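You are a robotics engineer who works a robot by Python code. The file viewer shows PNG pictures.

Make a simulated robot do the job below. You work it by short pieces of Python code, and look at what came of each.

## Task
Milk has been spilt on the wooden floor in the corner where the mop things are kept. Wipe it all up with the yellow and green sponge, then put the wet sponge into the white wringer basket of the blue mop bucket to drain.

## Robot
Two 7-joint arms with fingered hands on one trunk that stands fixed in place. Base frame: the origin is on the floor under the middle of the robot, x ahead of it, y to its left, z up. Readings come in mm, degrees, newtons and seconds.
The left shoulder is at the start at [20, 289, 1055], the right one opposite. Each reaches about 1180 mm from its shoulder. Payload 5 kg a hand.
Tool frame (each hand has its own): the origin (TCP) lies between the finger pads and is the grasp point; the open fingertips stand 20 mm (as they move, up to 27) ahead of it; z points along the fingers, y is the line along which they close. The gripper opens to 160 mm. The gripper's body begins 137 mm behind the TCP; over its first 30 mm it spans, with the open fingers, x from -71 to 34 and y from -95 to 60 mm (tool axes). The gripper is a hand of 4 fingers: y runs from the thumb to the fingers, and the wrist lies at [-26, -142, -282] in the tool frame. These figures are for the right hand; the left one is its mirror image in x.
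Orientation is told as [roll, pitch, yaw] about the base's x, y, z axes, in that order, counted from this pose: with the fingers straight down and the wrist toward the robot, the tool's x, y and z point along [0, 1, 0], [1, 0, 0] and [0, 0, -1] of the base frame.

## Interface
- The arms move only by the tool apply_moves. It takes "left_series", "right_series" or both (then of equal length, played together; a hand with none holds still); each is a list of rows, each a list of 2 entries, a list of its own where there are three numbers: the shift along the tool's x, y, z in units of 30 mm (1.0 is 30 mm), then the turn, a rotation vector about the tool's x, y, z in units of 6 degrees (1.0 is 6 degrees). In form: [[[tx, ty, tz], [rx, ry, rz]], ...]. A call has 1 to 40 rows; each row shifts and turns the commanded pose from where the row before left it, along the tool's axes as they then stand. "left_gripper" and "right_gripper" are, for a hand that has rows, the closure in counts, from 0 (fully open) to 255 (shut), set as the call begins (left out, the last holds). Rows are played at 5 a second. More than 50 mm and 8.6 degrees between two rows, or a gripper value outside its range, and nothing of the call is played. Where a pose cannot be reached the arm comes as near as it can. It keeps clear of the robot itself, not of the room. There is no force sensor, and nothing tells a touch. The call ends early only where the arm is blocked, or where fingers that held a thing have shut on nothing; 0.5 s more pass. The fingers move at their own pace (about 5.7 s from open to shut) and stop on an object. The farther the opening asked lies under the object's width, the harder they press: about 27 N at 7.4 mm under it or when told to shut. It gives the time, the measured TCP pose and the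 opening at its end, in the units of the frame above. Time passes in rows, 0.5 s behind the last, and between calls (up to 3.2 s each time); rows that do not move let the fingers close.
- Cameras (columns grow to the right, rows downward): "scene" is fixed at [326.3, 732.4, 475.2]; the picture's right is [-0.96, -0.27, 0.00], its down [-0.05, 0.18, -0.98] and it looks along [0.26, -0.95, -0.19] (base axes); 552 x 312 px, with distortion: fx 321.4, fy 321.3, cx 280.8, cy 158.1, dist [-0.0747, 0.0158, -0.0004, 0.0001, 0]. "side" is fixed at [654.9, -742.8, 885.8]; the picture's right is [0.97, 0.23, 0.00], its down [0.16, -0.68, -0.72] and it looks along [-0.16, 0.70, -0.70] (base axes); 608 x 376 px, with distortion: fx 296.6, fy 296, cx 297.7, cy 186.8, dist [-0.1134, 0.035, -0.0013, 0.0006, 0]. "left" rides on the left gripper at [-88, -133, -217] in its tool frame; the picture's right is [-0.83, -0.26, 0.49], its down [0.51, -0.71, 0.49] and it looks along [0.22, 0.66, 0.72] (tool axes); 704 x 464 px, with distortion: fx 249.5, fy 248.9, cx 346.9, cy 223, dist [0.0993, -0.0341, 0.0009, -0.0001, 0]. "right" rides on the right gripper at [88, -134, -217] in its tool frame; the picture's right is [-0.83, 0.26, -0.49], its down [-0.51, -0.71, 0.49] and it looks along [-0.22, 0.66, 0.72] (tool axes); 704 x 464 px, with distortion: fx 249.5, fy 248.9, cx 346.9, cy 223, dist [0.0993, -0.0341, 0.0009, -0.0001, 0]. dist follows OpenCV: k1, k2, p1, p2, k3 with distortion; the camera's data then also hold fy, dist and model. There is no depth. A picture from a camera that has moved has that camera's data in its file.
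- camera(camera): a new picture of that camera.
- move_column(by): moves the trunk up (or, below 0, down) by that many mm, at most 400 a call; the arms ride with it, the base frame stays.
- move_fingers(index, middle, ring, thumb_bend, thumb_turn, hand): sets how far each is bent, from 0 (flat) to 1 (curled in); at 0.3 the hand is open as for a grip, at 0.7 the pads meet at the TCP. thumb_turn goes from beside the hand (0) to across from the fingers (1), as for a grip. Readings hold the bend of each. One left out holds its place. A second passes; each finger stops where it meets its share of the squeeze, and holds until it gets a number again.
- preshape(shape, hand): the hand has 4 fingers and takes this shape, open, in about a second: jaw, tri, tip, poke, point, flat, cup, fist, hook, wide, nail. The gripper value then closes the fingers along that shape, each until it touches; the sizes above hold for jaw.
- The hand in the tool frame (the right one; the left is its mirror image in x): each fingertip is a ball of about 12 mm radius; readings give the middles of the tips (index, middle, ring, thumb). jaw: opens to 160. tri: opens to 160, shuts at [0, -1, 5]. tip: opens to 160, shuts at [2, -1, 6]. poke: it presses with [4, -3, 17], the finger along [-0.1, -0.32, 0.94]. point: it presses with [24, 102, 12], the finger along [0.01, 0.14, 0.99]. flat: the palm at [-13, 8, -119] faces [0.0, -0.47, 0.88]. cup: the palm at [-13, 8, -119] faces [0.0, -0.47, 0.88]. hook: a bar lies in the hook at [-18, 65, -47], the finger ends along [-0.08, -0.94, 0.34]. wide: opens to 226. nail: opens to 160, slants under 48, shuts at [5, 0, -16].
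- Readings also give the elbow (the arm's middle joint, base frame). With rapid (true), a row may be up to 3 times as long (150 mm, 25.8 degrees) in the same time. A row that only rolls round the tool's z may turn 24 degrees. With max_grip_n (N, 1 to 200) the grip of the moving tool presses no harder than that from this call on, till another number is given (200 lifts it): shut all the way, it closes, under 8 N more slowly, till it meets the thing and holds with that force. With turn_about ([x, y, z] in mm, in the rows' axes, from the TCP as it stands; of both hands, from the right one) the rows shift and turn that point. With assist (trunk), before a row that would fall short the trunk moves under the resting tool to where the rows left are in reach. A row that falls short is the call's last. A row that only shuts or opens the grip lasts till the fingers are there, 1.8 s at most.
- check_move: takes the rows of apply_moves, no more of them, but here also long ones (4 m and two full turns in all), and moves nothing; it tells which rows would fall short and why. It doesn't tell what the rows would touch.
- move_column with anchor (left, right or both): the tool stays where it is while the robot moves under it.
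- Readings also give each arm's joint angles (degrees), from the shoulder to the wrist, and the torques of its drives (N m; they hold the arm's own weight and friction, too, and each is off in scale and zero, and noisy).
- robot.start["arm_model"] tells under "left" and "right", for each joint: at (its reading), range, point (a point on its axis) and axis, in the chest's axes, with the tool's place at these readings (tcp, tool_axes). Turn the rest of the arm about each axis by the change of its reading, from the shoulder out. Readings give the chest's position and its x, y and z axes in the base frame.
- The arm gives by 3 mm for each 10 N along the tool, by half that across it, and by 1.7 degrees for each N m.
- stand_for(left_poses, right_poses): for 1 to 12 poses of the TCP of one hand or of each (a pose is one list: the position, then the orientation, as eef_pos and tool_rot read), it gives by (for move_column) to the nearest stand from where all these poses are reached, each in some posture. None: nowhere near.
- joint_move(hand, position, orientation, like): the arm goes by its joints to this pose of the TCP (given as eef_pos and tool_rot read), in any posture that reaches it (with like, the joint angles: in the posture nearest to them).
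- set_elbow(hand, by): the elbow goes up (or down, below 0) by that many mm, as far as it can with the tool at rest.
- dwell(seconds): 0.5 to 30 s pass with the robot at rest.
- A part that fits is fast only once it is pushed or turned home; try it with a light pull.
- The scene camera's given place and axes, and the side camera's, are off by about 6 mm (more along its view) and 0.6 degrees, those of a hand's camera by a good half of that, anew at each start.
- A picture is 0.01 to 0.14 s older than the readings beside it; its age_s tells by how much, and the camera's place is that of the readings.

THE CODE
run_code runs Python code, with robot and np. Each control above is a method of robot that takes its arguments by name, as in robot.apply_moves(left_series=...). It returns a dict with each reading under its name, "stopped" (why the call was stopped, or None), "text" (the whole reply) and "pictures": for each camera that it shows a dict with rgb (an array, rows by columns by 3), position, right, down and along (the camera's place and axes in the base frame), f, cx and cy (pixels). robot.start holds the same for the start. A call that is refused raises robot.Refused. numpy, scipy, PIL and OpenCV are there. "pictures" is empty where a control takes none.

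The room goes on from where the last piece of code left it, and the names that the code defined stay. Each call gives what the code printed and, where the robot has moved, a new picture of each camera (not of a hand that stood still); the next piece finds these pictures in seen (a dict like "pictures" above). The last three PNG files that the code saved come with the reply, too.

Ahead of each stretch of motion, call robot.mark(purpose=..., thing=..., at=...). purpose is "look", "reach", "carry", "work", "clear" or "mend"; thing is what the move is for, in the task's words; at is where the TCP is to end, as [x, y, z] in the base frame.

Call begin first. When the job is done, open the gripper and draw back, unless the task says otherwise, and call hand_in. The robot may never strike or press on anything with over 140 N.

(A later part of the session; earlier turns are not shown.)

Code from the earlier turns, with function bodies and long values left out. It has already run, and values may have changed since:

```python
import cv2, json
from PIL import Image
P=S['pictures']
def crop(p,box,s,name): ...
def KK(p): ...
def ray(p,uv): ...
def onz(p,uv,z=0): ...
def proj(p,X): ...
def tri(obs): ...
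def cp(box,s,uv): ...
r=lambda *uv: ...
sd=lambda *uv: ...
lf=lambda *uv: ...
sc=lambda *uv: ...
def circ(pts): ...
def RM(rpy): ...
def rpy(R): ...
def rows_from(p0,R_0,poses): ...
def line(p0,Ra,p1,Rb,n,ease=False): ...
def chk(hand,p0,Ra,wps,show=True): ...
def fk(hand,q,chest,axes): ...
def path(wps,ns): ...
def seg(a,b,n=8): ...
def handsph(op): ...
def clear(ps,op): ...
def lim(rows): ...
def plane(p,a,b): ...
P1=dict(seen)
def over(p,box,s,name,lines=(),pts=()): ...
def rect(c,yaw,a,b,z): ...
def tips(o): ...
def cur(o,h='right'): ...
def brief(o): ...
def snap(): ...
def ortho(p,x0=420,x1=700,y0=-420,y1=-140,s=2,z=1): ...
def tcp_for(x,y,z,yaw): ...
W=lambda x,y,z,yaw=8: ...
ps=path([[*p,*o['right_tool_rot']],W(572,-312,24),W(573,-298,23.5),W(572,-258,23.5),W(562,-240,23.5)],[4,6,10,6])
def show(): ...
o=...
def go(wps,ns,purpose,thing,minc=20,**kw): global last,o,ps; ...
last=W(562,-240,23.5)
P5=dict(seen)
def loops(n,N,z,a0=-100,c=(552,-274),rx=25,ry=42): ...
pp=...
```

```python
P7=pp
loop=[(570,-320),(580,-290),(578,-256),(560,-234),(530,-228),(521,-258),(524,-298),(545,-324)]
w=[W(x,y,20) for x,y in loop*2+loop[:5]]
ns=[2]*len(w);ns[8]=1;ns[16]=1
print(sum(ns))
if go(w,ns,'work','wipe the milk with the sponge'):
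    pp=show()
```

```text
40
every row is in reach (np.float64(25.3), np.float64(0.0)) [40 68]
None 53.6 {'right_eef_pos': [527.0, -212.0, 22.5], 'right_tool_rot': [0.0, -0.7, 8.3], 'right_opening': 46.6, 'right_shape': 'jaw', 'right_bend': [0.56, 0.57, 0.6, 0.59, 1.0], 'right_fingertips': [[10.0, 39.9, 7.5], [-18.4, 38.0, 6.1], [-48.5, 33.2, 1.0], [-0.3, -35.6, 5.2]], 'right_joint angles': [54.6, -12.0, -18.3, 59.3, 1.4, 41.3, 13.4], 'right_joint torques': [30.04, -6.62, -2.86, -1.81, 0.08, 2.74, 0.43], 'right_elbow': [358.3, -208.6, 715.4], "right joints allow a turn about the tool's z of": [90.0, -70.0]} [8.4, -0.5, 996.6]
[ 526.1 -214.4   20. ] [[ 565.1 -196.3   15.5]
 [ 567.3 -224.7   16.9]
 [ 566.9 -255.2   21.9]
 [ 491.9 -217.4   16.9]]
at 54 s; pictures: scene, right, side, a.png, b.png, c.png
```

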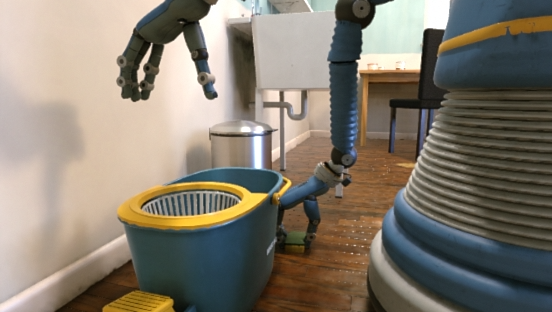

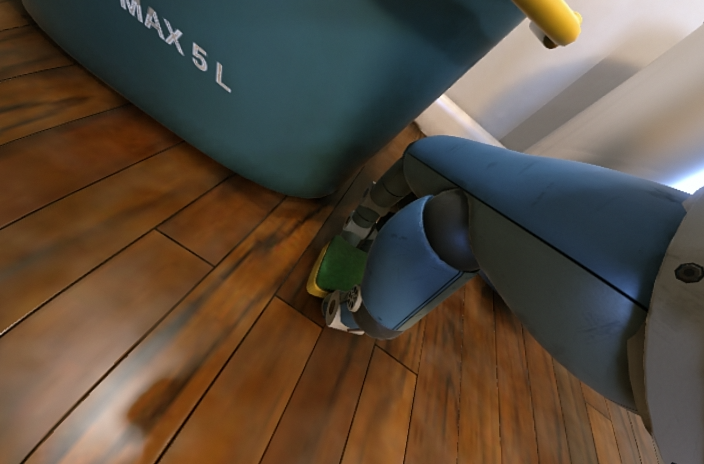

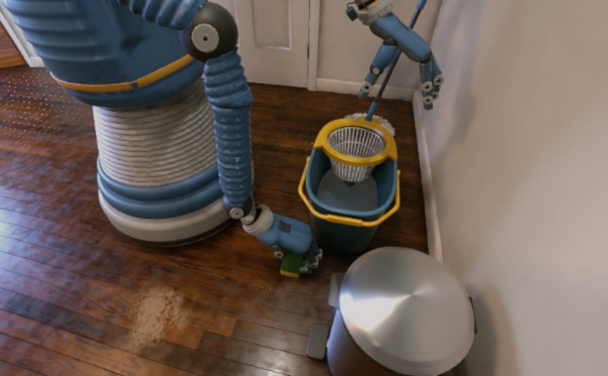

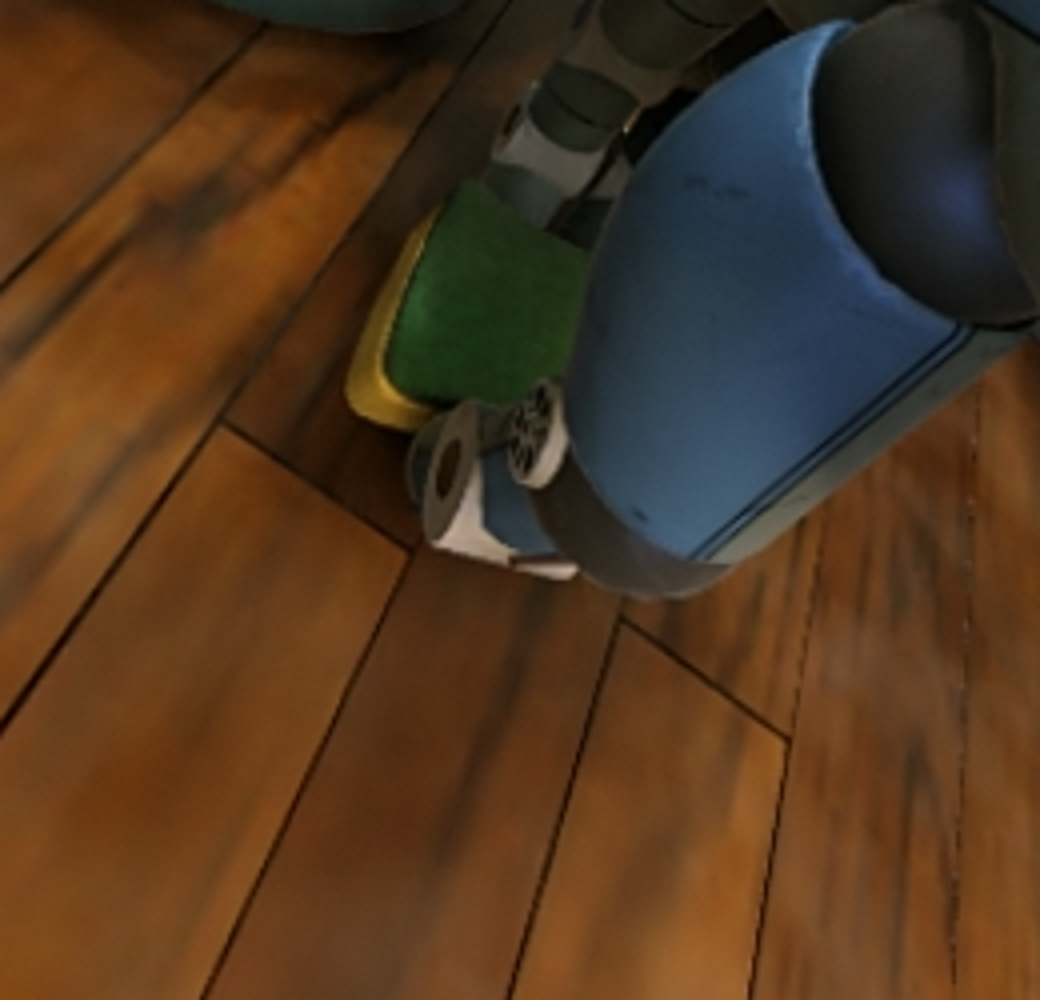

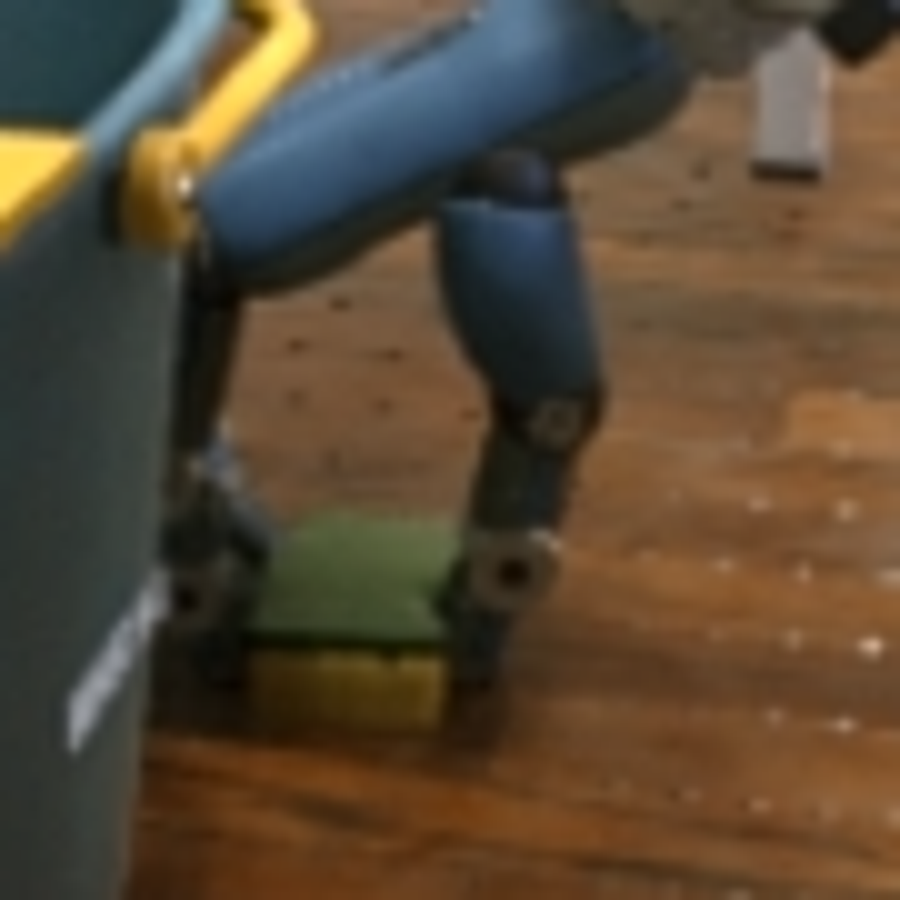

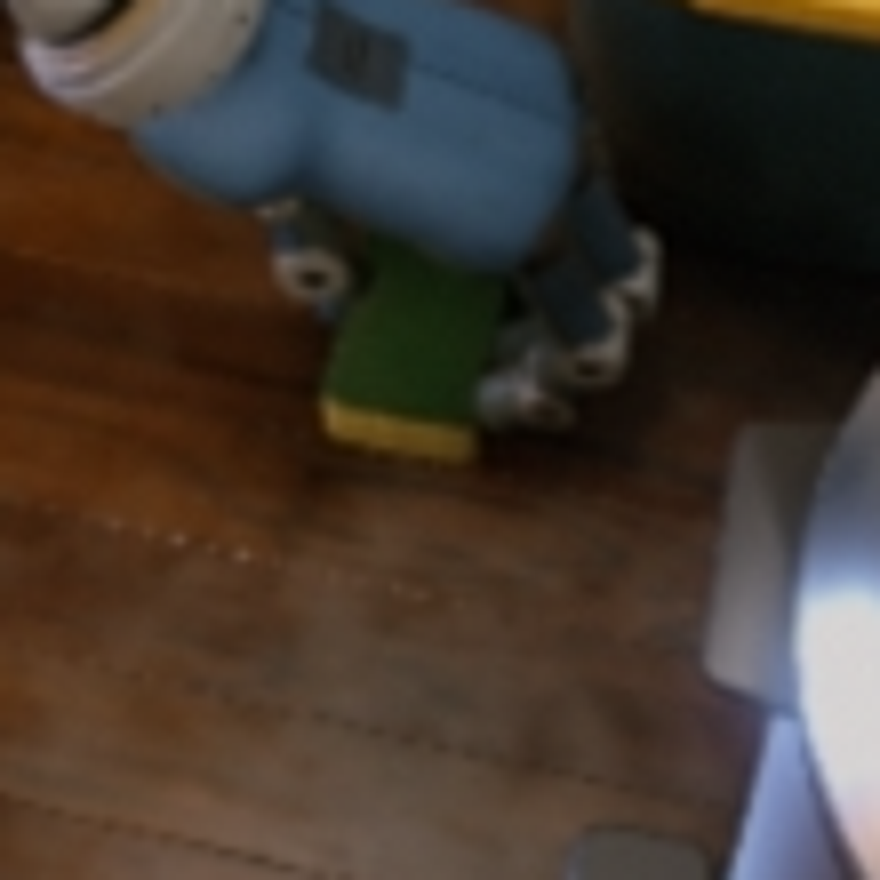

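```python
if go([W(521,-258,20),W(524,-298,20),W(535,-330,20)],[3,3,3],'work','wipe the milk with the sponge'):
  if go([W(532,-340,60),W(525,-340,160)],[3,4],'carry','wet sponge'):
    pp=snap();P8=pp
    Image.fromarray(np.vstack([np.hstack([ortho(P5['right']),ortho(pp['right'])]),np.hstack([ortho(pp['scene']),ortho(pp['side'])])])).save('a.png')
    crop(pp['right'],(200,200,400,400),5,'b.png')
```

```text
every row is in reach (np.float64(14.1), np.float64(0.0)) [60 93]
None 55.9 {'right_eef_pos': [531.3, -313.5, 21.1], 'right_tool_rot': [0.3, -0.3, 8.2], 'right_opening': 46.4, 'right_shape': 'jaw', 'right_bend': [0.57, 0.57, 0.6, 0.59, 1.0], 'right_fingertips': [[11.2, 38.8, 6.9], [-18.4, 38.0, 6.1], [-48.5, 33.2, 1.0], [1.0, -36.2, 5.7]], 'right_joint angles': [54.0, -4.3, -20.2, 57.5, -9.8, 42.6, 21.5], 'right_joint torques': [32.35, -0.37, -6.23, -3.04, 1.16, 3.07, 0.25], 'right_elbow': [360.6, -271.3, 708.6], "right joints allow a turn about the tool's z of": [100.0, -60.0]} [7.9, -1.6, 996.8]
[ 531.1 -316.4   20. ] [[ 568.1 -296.8   14.5]
 [ 571.6 -326.3   15.1]
 [ 571.1 -356.8   20. ]
 [ 495.4 -317.6   15.2]]
every row is in reach (np.float64(30.3), np.float64(0.0)) [79 91]
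None 57.9 {'right_eef_pos': [521.0, -325.8, 159.9], 'right_tool_rot': [0.0, -0.4, 8.3], 'right_opening': 46.2, 'right_shape': 'jaw', 'right_bend': [0.56, 0.57, 0.6, 0.6, 1.0], 'right_fingertips': [[11.2, 38.8, 6.9], [-18.4, 38.0, 6.1], [-48.5, 33.2, 1.0], [1.0, -36.2, 5.7]], 'right_joint angles': [72.3, -8.2, -20.4, 88.6, -11.6, 55.8, 21.6], 'right_joint torques': [36.11, -3.3, -6.96, 1.6, 0.97, 3.62, 0.48], 'right_elbow': [433.4, -237.0, 831.2], "right joints allow a turn about the tool's z of": [350.0, -190.0]} [8.3, -1.7, 996.9]
[ 521.1 -326.4  160. ] [[ 557.8 -309.1  153.3]
 [ 561.3 -338.5  154.1]
 [ 560.9 -369.   159.1]
 [ 485.1 -330.   153.9]]
at 58 s; pictures: scene, right, side, a.png, b.png
```

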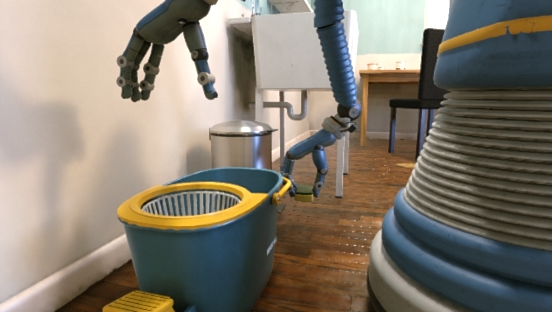

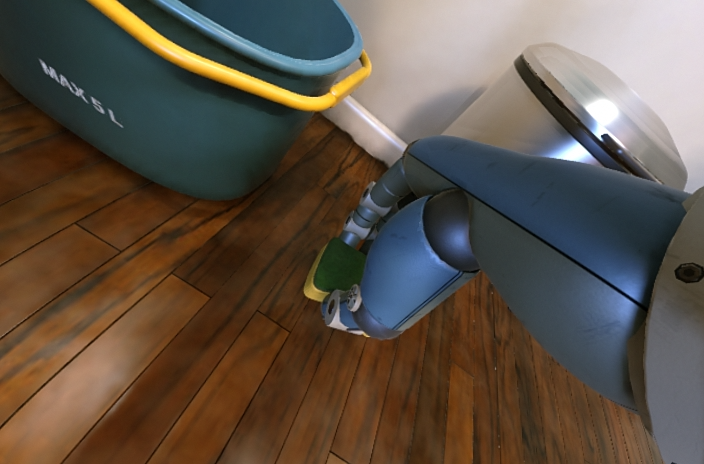

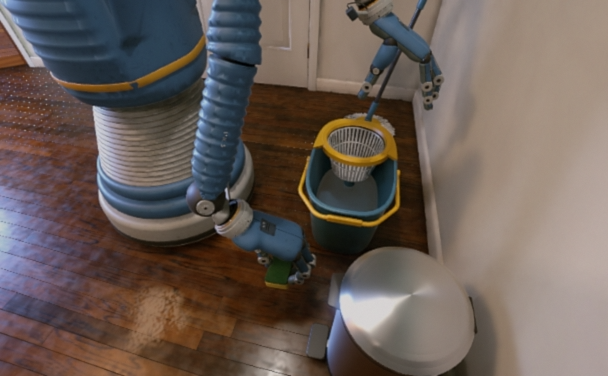

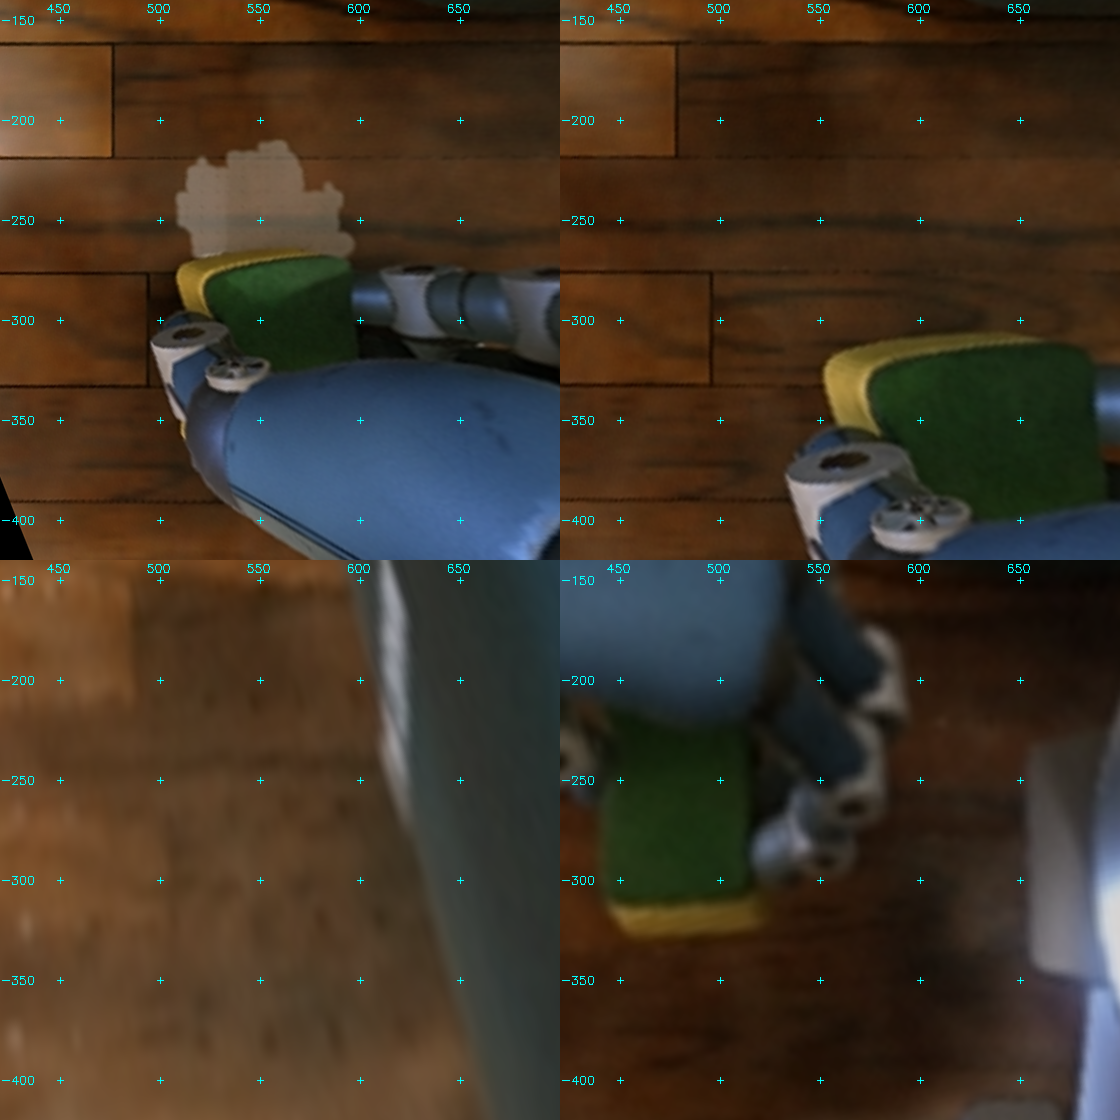

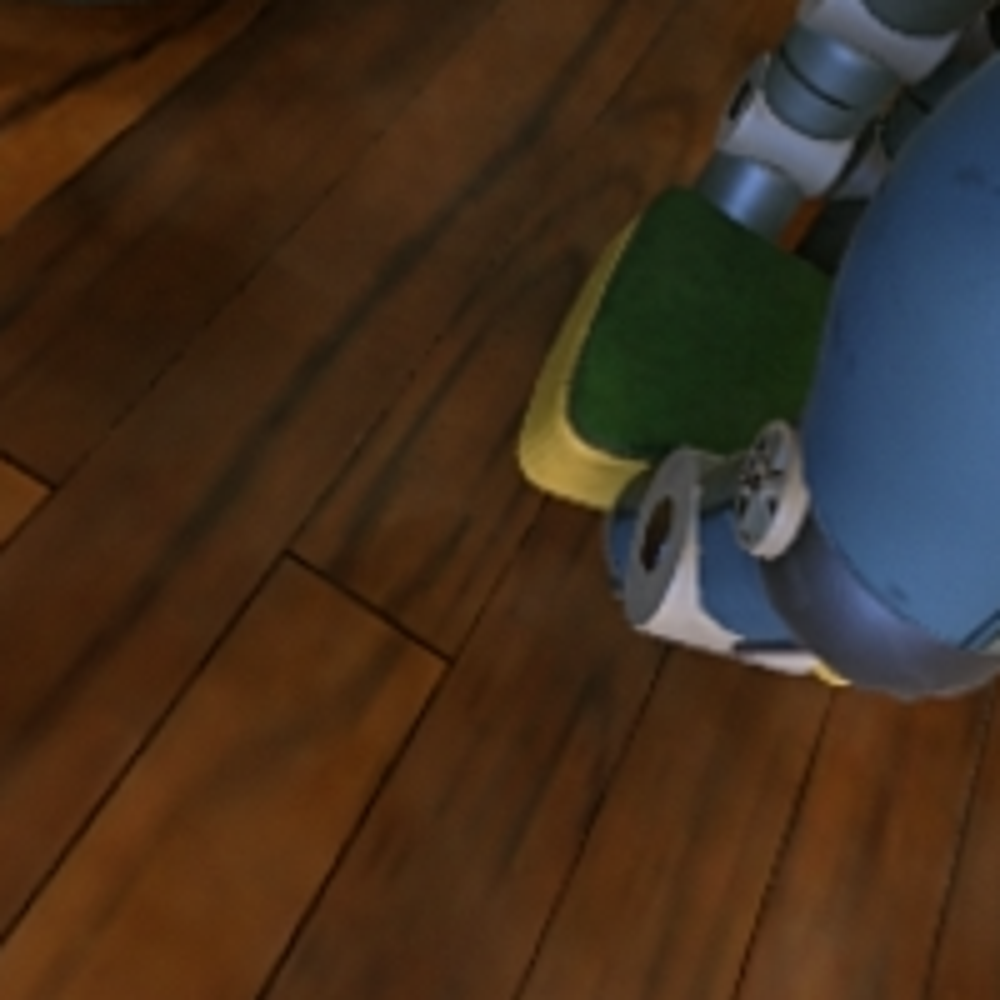

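```python
def enh(p):
    im=ortho(p,460,640,-360,-180,3).astype(float);b=cv2.GaussianBlur(im[...,2],(0,0),2)
    return np.clip((b-8)*6,0,255).astype(np.uint8)
Image.fromarray(np.hstack([enh(P7['right']),enh(P8['right'])])).save('a.png')
crop(P1['right'],(420,260,560,420),6,'b.png')
print('patch',onz(P['side'],(160,315)),onz(P['scene'],(405,165)),onz(P1['right'],(480,110)))
pl=robot.camera(camera='left')['pictures']['left']
ring=lambda c,r,z:[[c[0]+r*np.cos(a),c[1]+r*np.sin(a),z] for a in np.linspace(0,2*np.pi,40)]
over(pl,(290,290,500,464),5,'c.png',[ring((674,148),99,270),ring((674,148),73,148)])
for yaw in (20,30,40):
    chk('right',last[:3],RM(last[3:]),[([520,-320,340],[0,0,8],5),(tcp_for(672,148,340,yaw),[0,0,yaw],14),(tcp_for(672,148,170,yaw),[0,0,yaw],10)])
```

```text
patch [ 167.  -502.3    0. ] [   61.7 -1673.3     0. ] [  -23.5 -1721.9     0. ]
(array([665.3, 160.5, 170. ]), [0, 0, 20], 10) every row is in reach
(array([663.3, 159.1, 170. ]), [0, 0, 30], 10) every row is in reach
(array([661.5, 157.4, 170. ]), [0, 0, 40], 10) every row is in reach
at 58 s; pictures: scene, side, a.png, b.png, c.png
```

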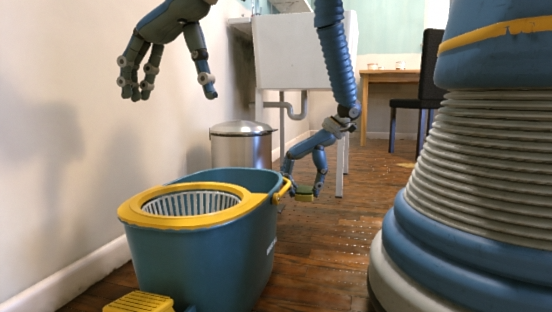

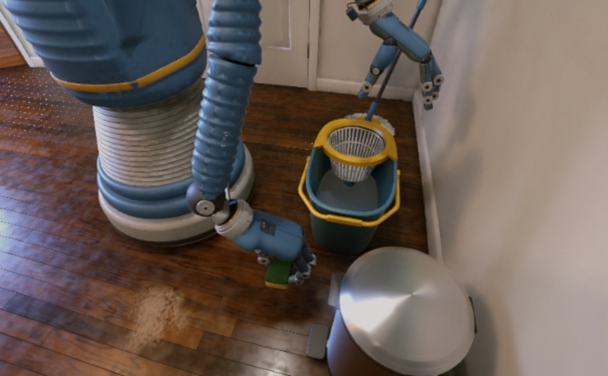

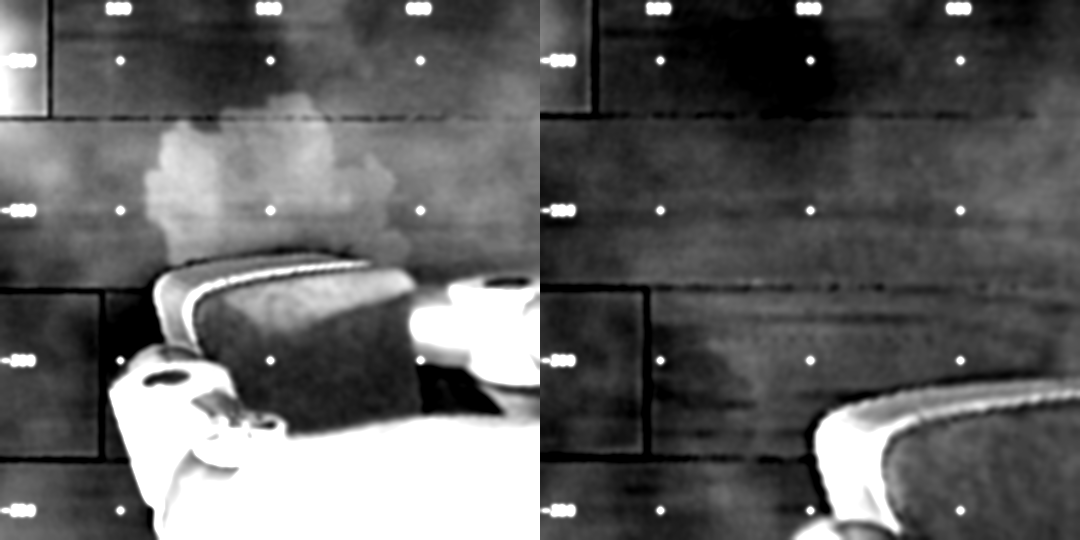

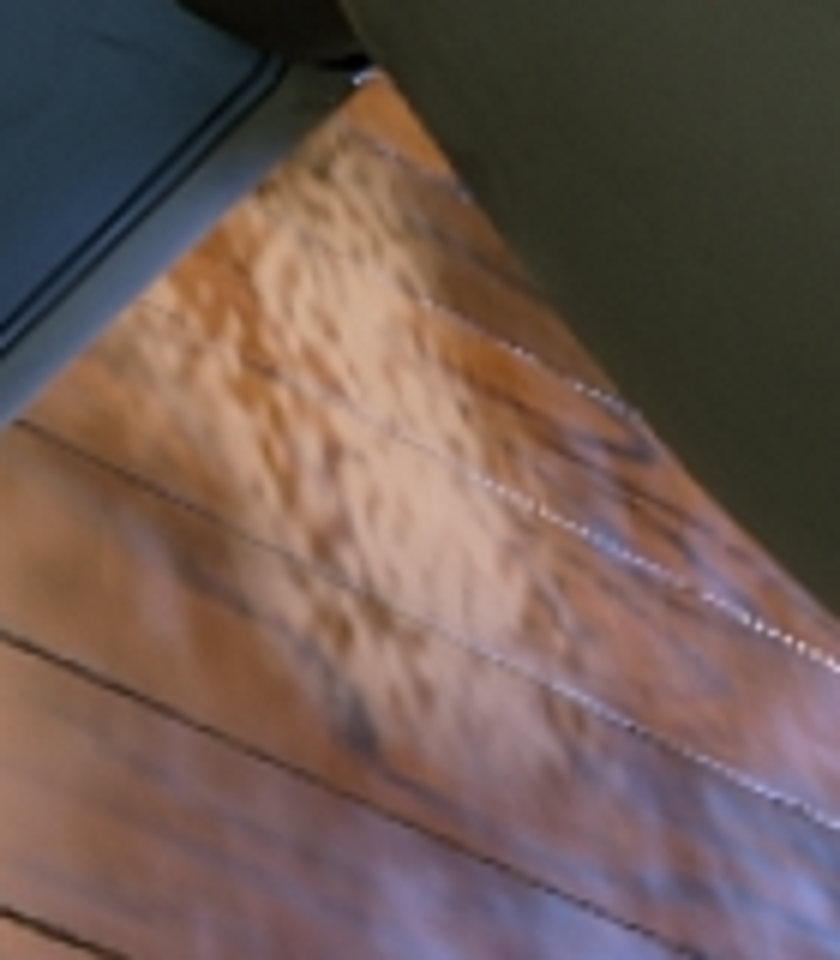

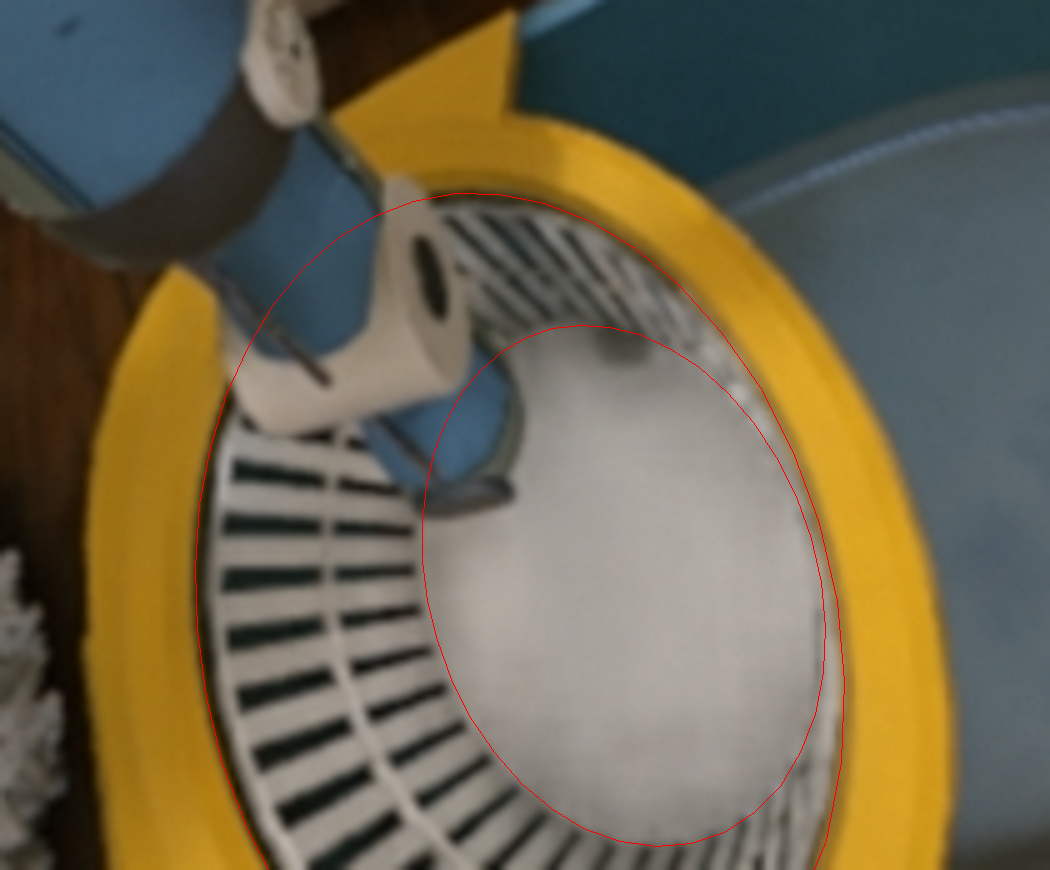

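```python
p,R=cur(o)
T=lambda v:np.array(v,float)@R.T+p
def grid(x): return [T([[x,y,20],[x,y,-160]]) for y in (-100,-50,0,50,100)]+[T([[x,-100,z],[x,100,z]]) for z in (0,-50,-100,-150)]
over(P8['scene'],(265,110,365,210),10,'a.png',grid(11),tips(o))
over(P8['side'],(225,200,335,300),10,'b.png',grid(-48),tips(o))
over(P8['right'],(290,130,440,350),5,'c.png',grid(11),tips(o))
```

```text
at 58 s; pictures: a.png, b.png, c.png
```

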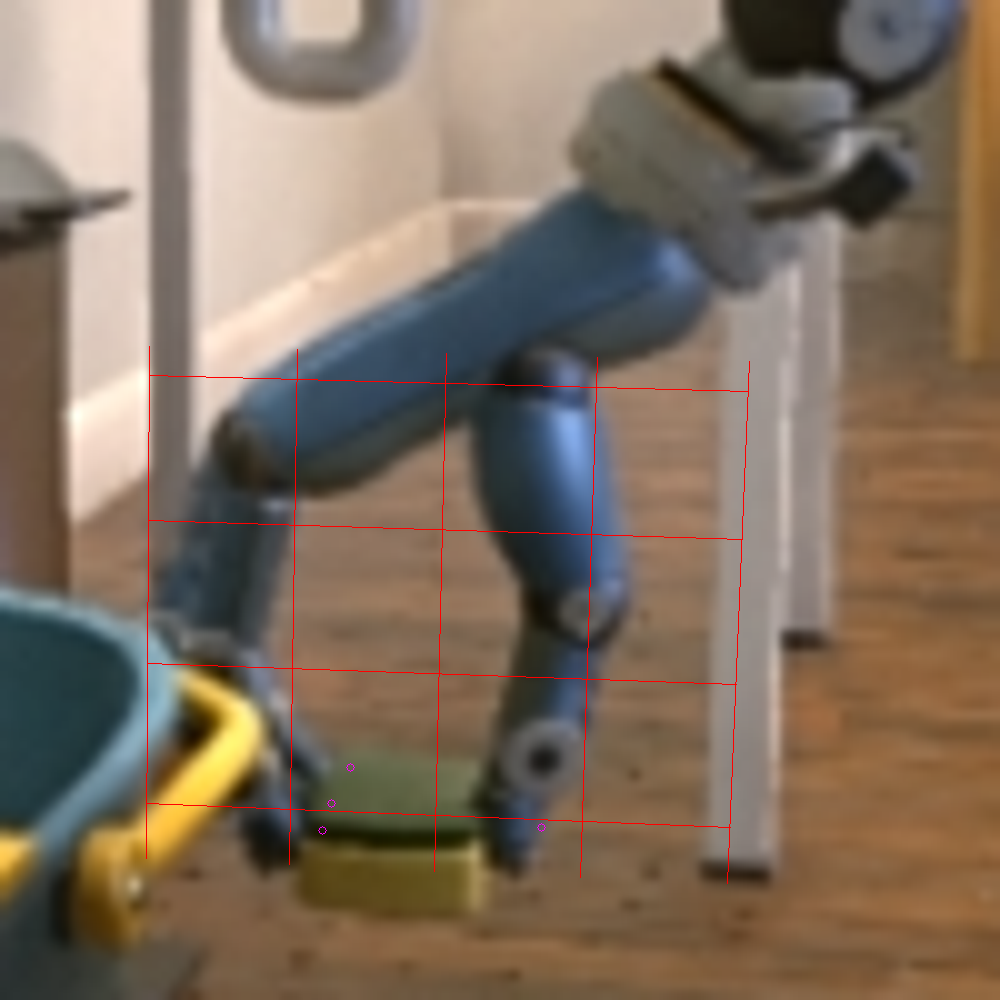

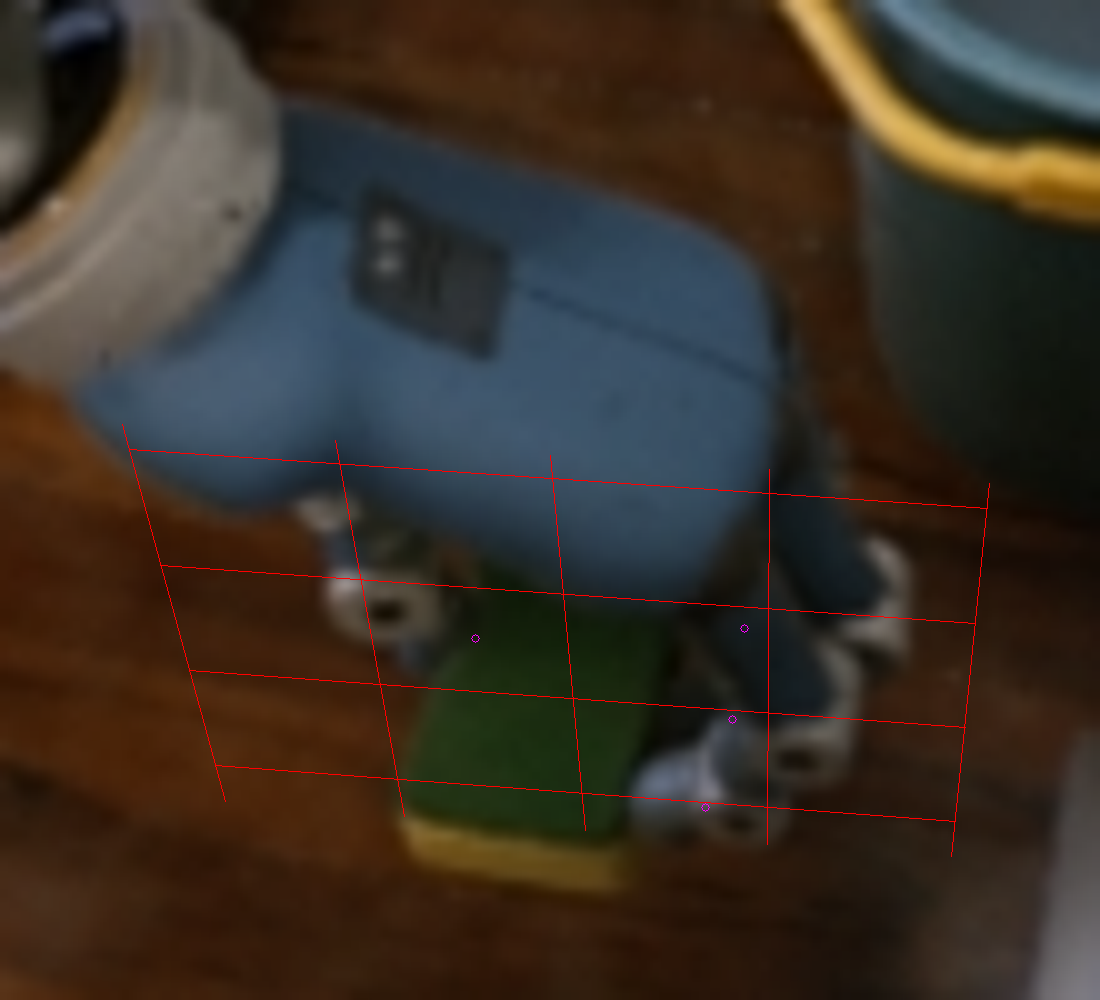

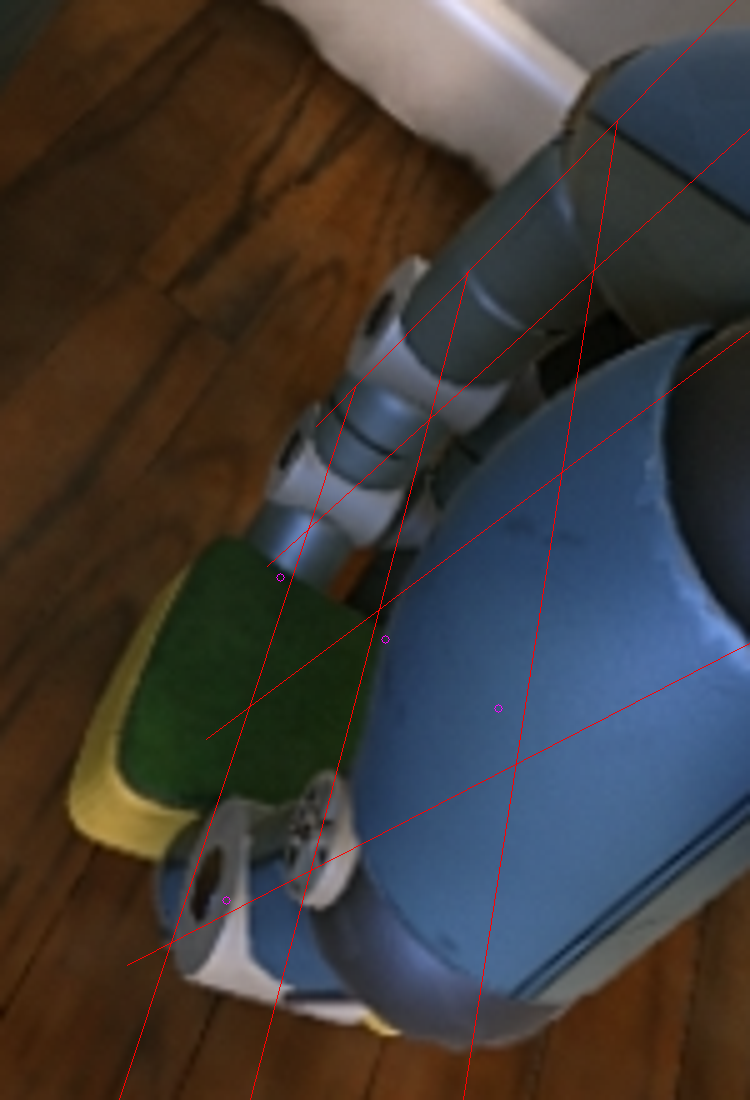

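```python
HC=np.array([-15,11,0.])
def B(z,c=(674,148),yaw=25): return [*(np.array([c[0],c[1],z])-RM([0,0,yaw])@HC),0,0,yaw]
wr=[[530,-305,300,0,0,10],[575,-190,355,0,0,14],[645,60,352,0,0,22],B(325)];nr=[5,5,8,6]
pr=path([last]+wr,nr)
lp,lR=cur(o,'left');lastL=[690,410,550,0,0,-10]
pL=path([[*lp,*o['left_tool_rot']],[745,130,505,0,0,-2],[700,360,542,0,0,-8.5],lastL,lastL],[4,7,4,9])
rr=rows_from(last[:3],RM(last[3:]),pr);rl=rows_from(lp,lR,pL)
print(robot.check_move(right_series=rr,left_series=rl)['text'],lim(rr),lim(rl),np.array(clear(pr,48)).min(0))
c,r_=handsph(48);cl,rl_=handsph(160);cl=cl*[-1,1,1]
print([int((np.linalg.norm((c@A.T+a)[:,None]-(cl@Bm.T+b)[None],axis=2)-r_[:,None]-rl_[None]).min()) for (a,A),(b,Bm) in zip(pr,pL)])
mop=np.array(seg([688,558,50],[1010,668,1300],60));b,Bm=pL[-1]
print('mop',(np.linalg.norm((cl@Bm.T+b)[:,None]-mop[None],axis=2).min(1)-rl_).min())
cam=dict(pl);cam.update(position=b+Bm@[-88,-133,-217],right=Bm@[-.83,-.26,.49],down=Bm@[.51,-.71,.49],along=Bm@[.22,.66,.72])
print(proj(cam,ring((674,148),99,270)[::8]))
```

```text
every row is in reach
left fingertips at the last pose, as now bent (base frame): [[777.0, 384.0, 546.0], [783.0, 413.0, 544.0], [789.0, 442.0, 550.0], [598.0, 427.0, 547.0]]
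right fingertips at the last pose, as now bent (base frame): [[684.0, 184.0, 319.0], [696.0, 157.0, 320.0], [704.0, 128.0, 325.0], [620.0, 143.0, 321.0]] (np.float64(36.7), np.float64(1.1)) (np.float64(40.7), np.float64(1.1)) [60 76]
[388, 384, 376, 373, 378, 386, 393, 398, 402, 405, 401, 390, 376, 357, 333, 307, 285, 267, 253, 236, 220, 207, 197, 190]
mop 146.48452640916474
[[505.5 212.4]
 [493.8 269.6]
 [585.3 310.7]
 [654.4 255.1]
 [580.8 198.5]]
at 58 s; pictures: scene, side
```

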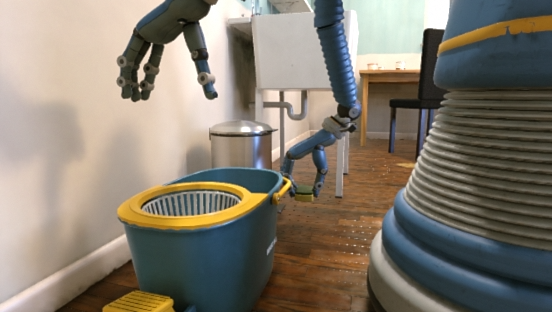

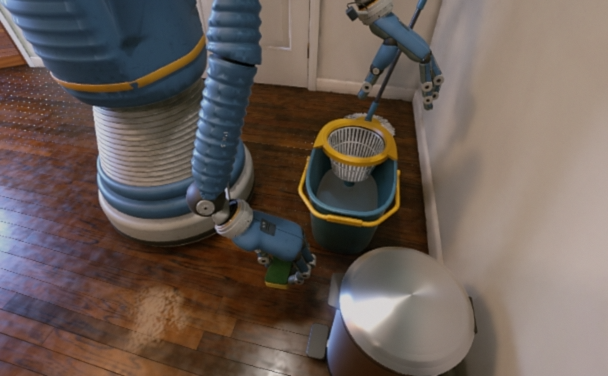

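```python
lastL=[700,380,545,0,0,-10]
pL=path([[*lp,*o['left_tool_rot']],[746,125,503,0,0,-2],[708,335,538,0,0,-8.5],lastL,lastL],[4,8,4,8]);rl=rows_from(lp,lR,pL)
robot.mark(purpose='carry',thing='wet sponge to the white wringer basket',at=np.round(B(195)[:3]).tolist())
o=robot.apply_moves(right_series=rr,left_series=rl);last=B(325);brief(o);print(last[:3],o['left_eef_pos'])
pp=snap();pp['left']=robot.camera(camera='left')['pictures']['left'];P9=pp
RG=[ring((674,148),99,270),ring((674,148),73,148)]
over(pp['right'],(220,170,480,420),4,'a.png',RG,tips(o))
over(pp['left'],(430,120,704,370),4,'b.png',RG,tips(o))
over(pp['scene'],(100,90,300,250),5,'c.png',RG,tips(o))
```

```text
None 64.1 {'right_eef_pos': [653.9, 160.7, 327.5], 'right_tool_rot': [0.1, -0.2, 25.4], 'right_opening': 46.2, 'right_shape': 'jaw', 'right_bend': [0.56, 0.57, 0.6, 0.6, 1.0], 'right_fingertips': [[11.2, 38.8, 6.9], [-18.4, 38.0, 6.1], [-48.5, 33.2, 1.0], [1.0, -36.2, 5.7]], 'right_joint angles': [86.2, -13.4, 33.0, 72.5, 37.7, 31.0, -65.4], 'right_joint torques': [43.64, -4.84, 13.17, -8.16, -2.09, 1.58, 0.48], 'right_elbow': [448.6, -165.4, 940.3], "right joints allow a turn about the tool's z of": [70.0, -80.0]} [8.4, 3.9, 999.1]
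[np.float64(657.6913404164864), np.float64(156.94581592640205), np.float64(325.0)] [699.0, 382.1, 544.6]
at 64 s; pictures: scene, right, left, side, a.png, b.png, c.png
```

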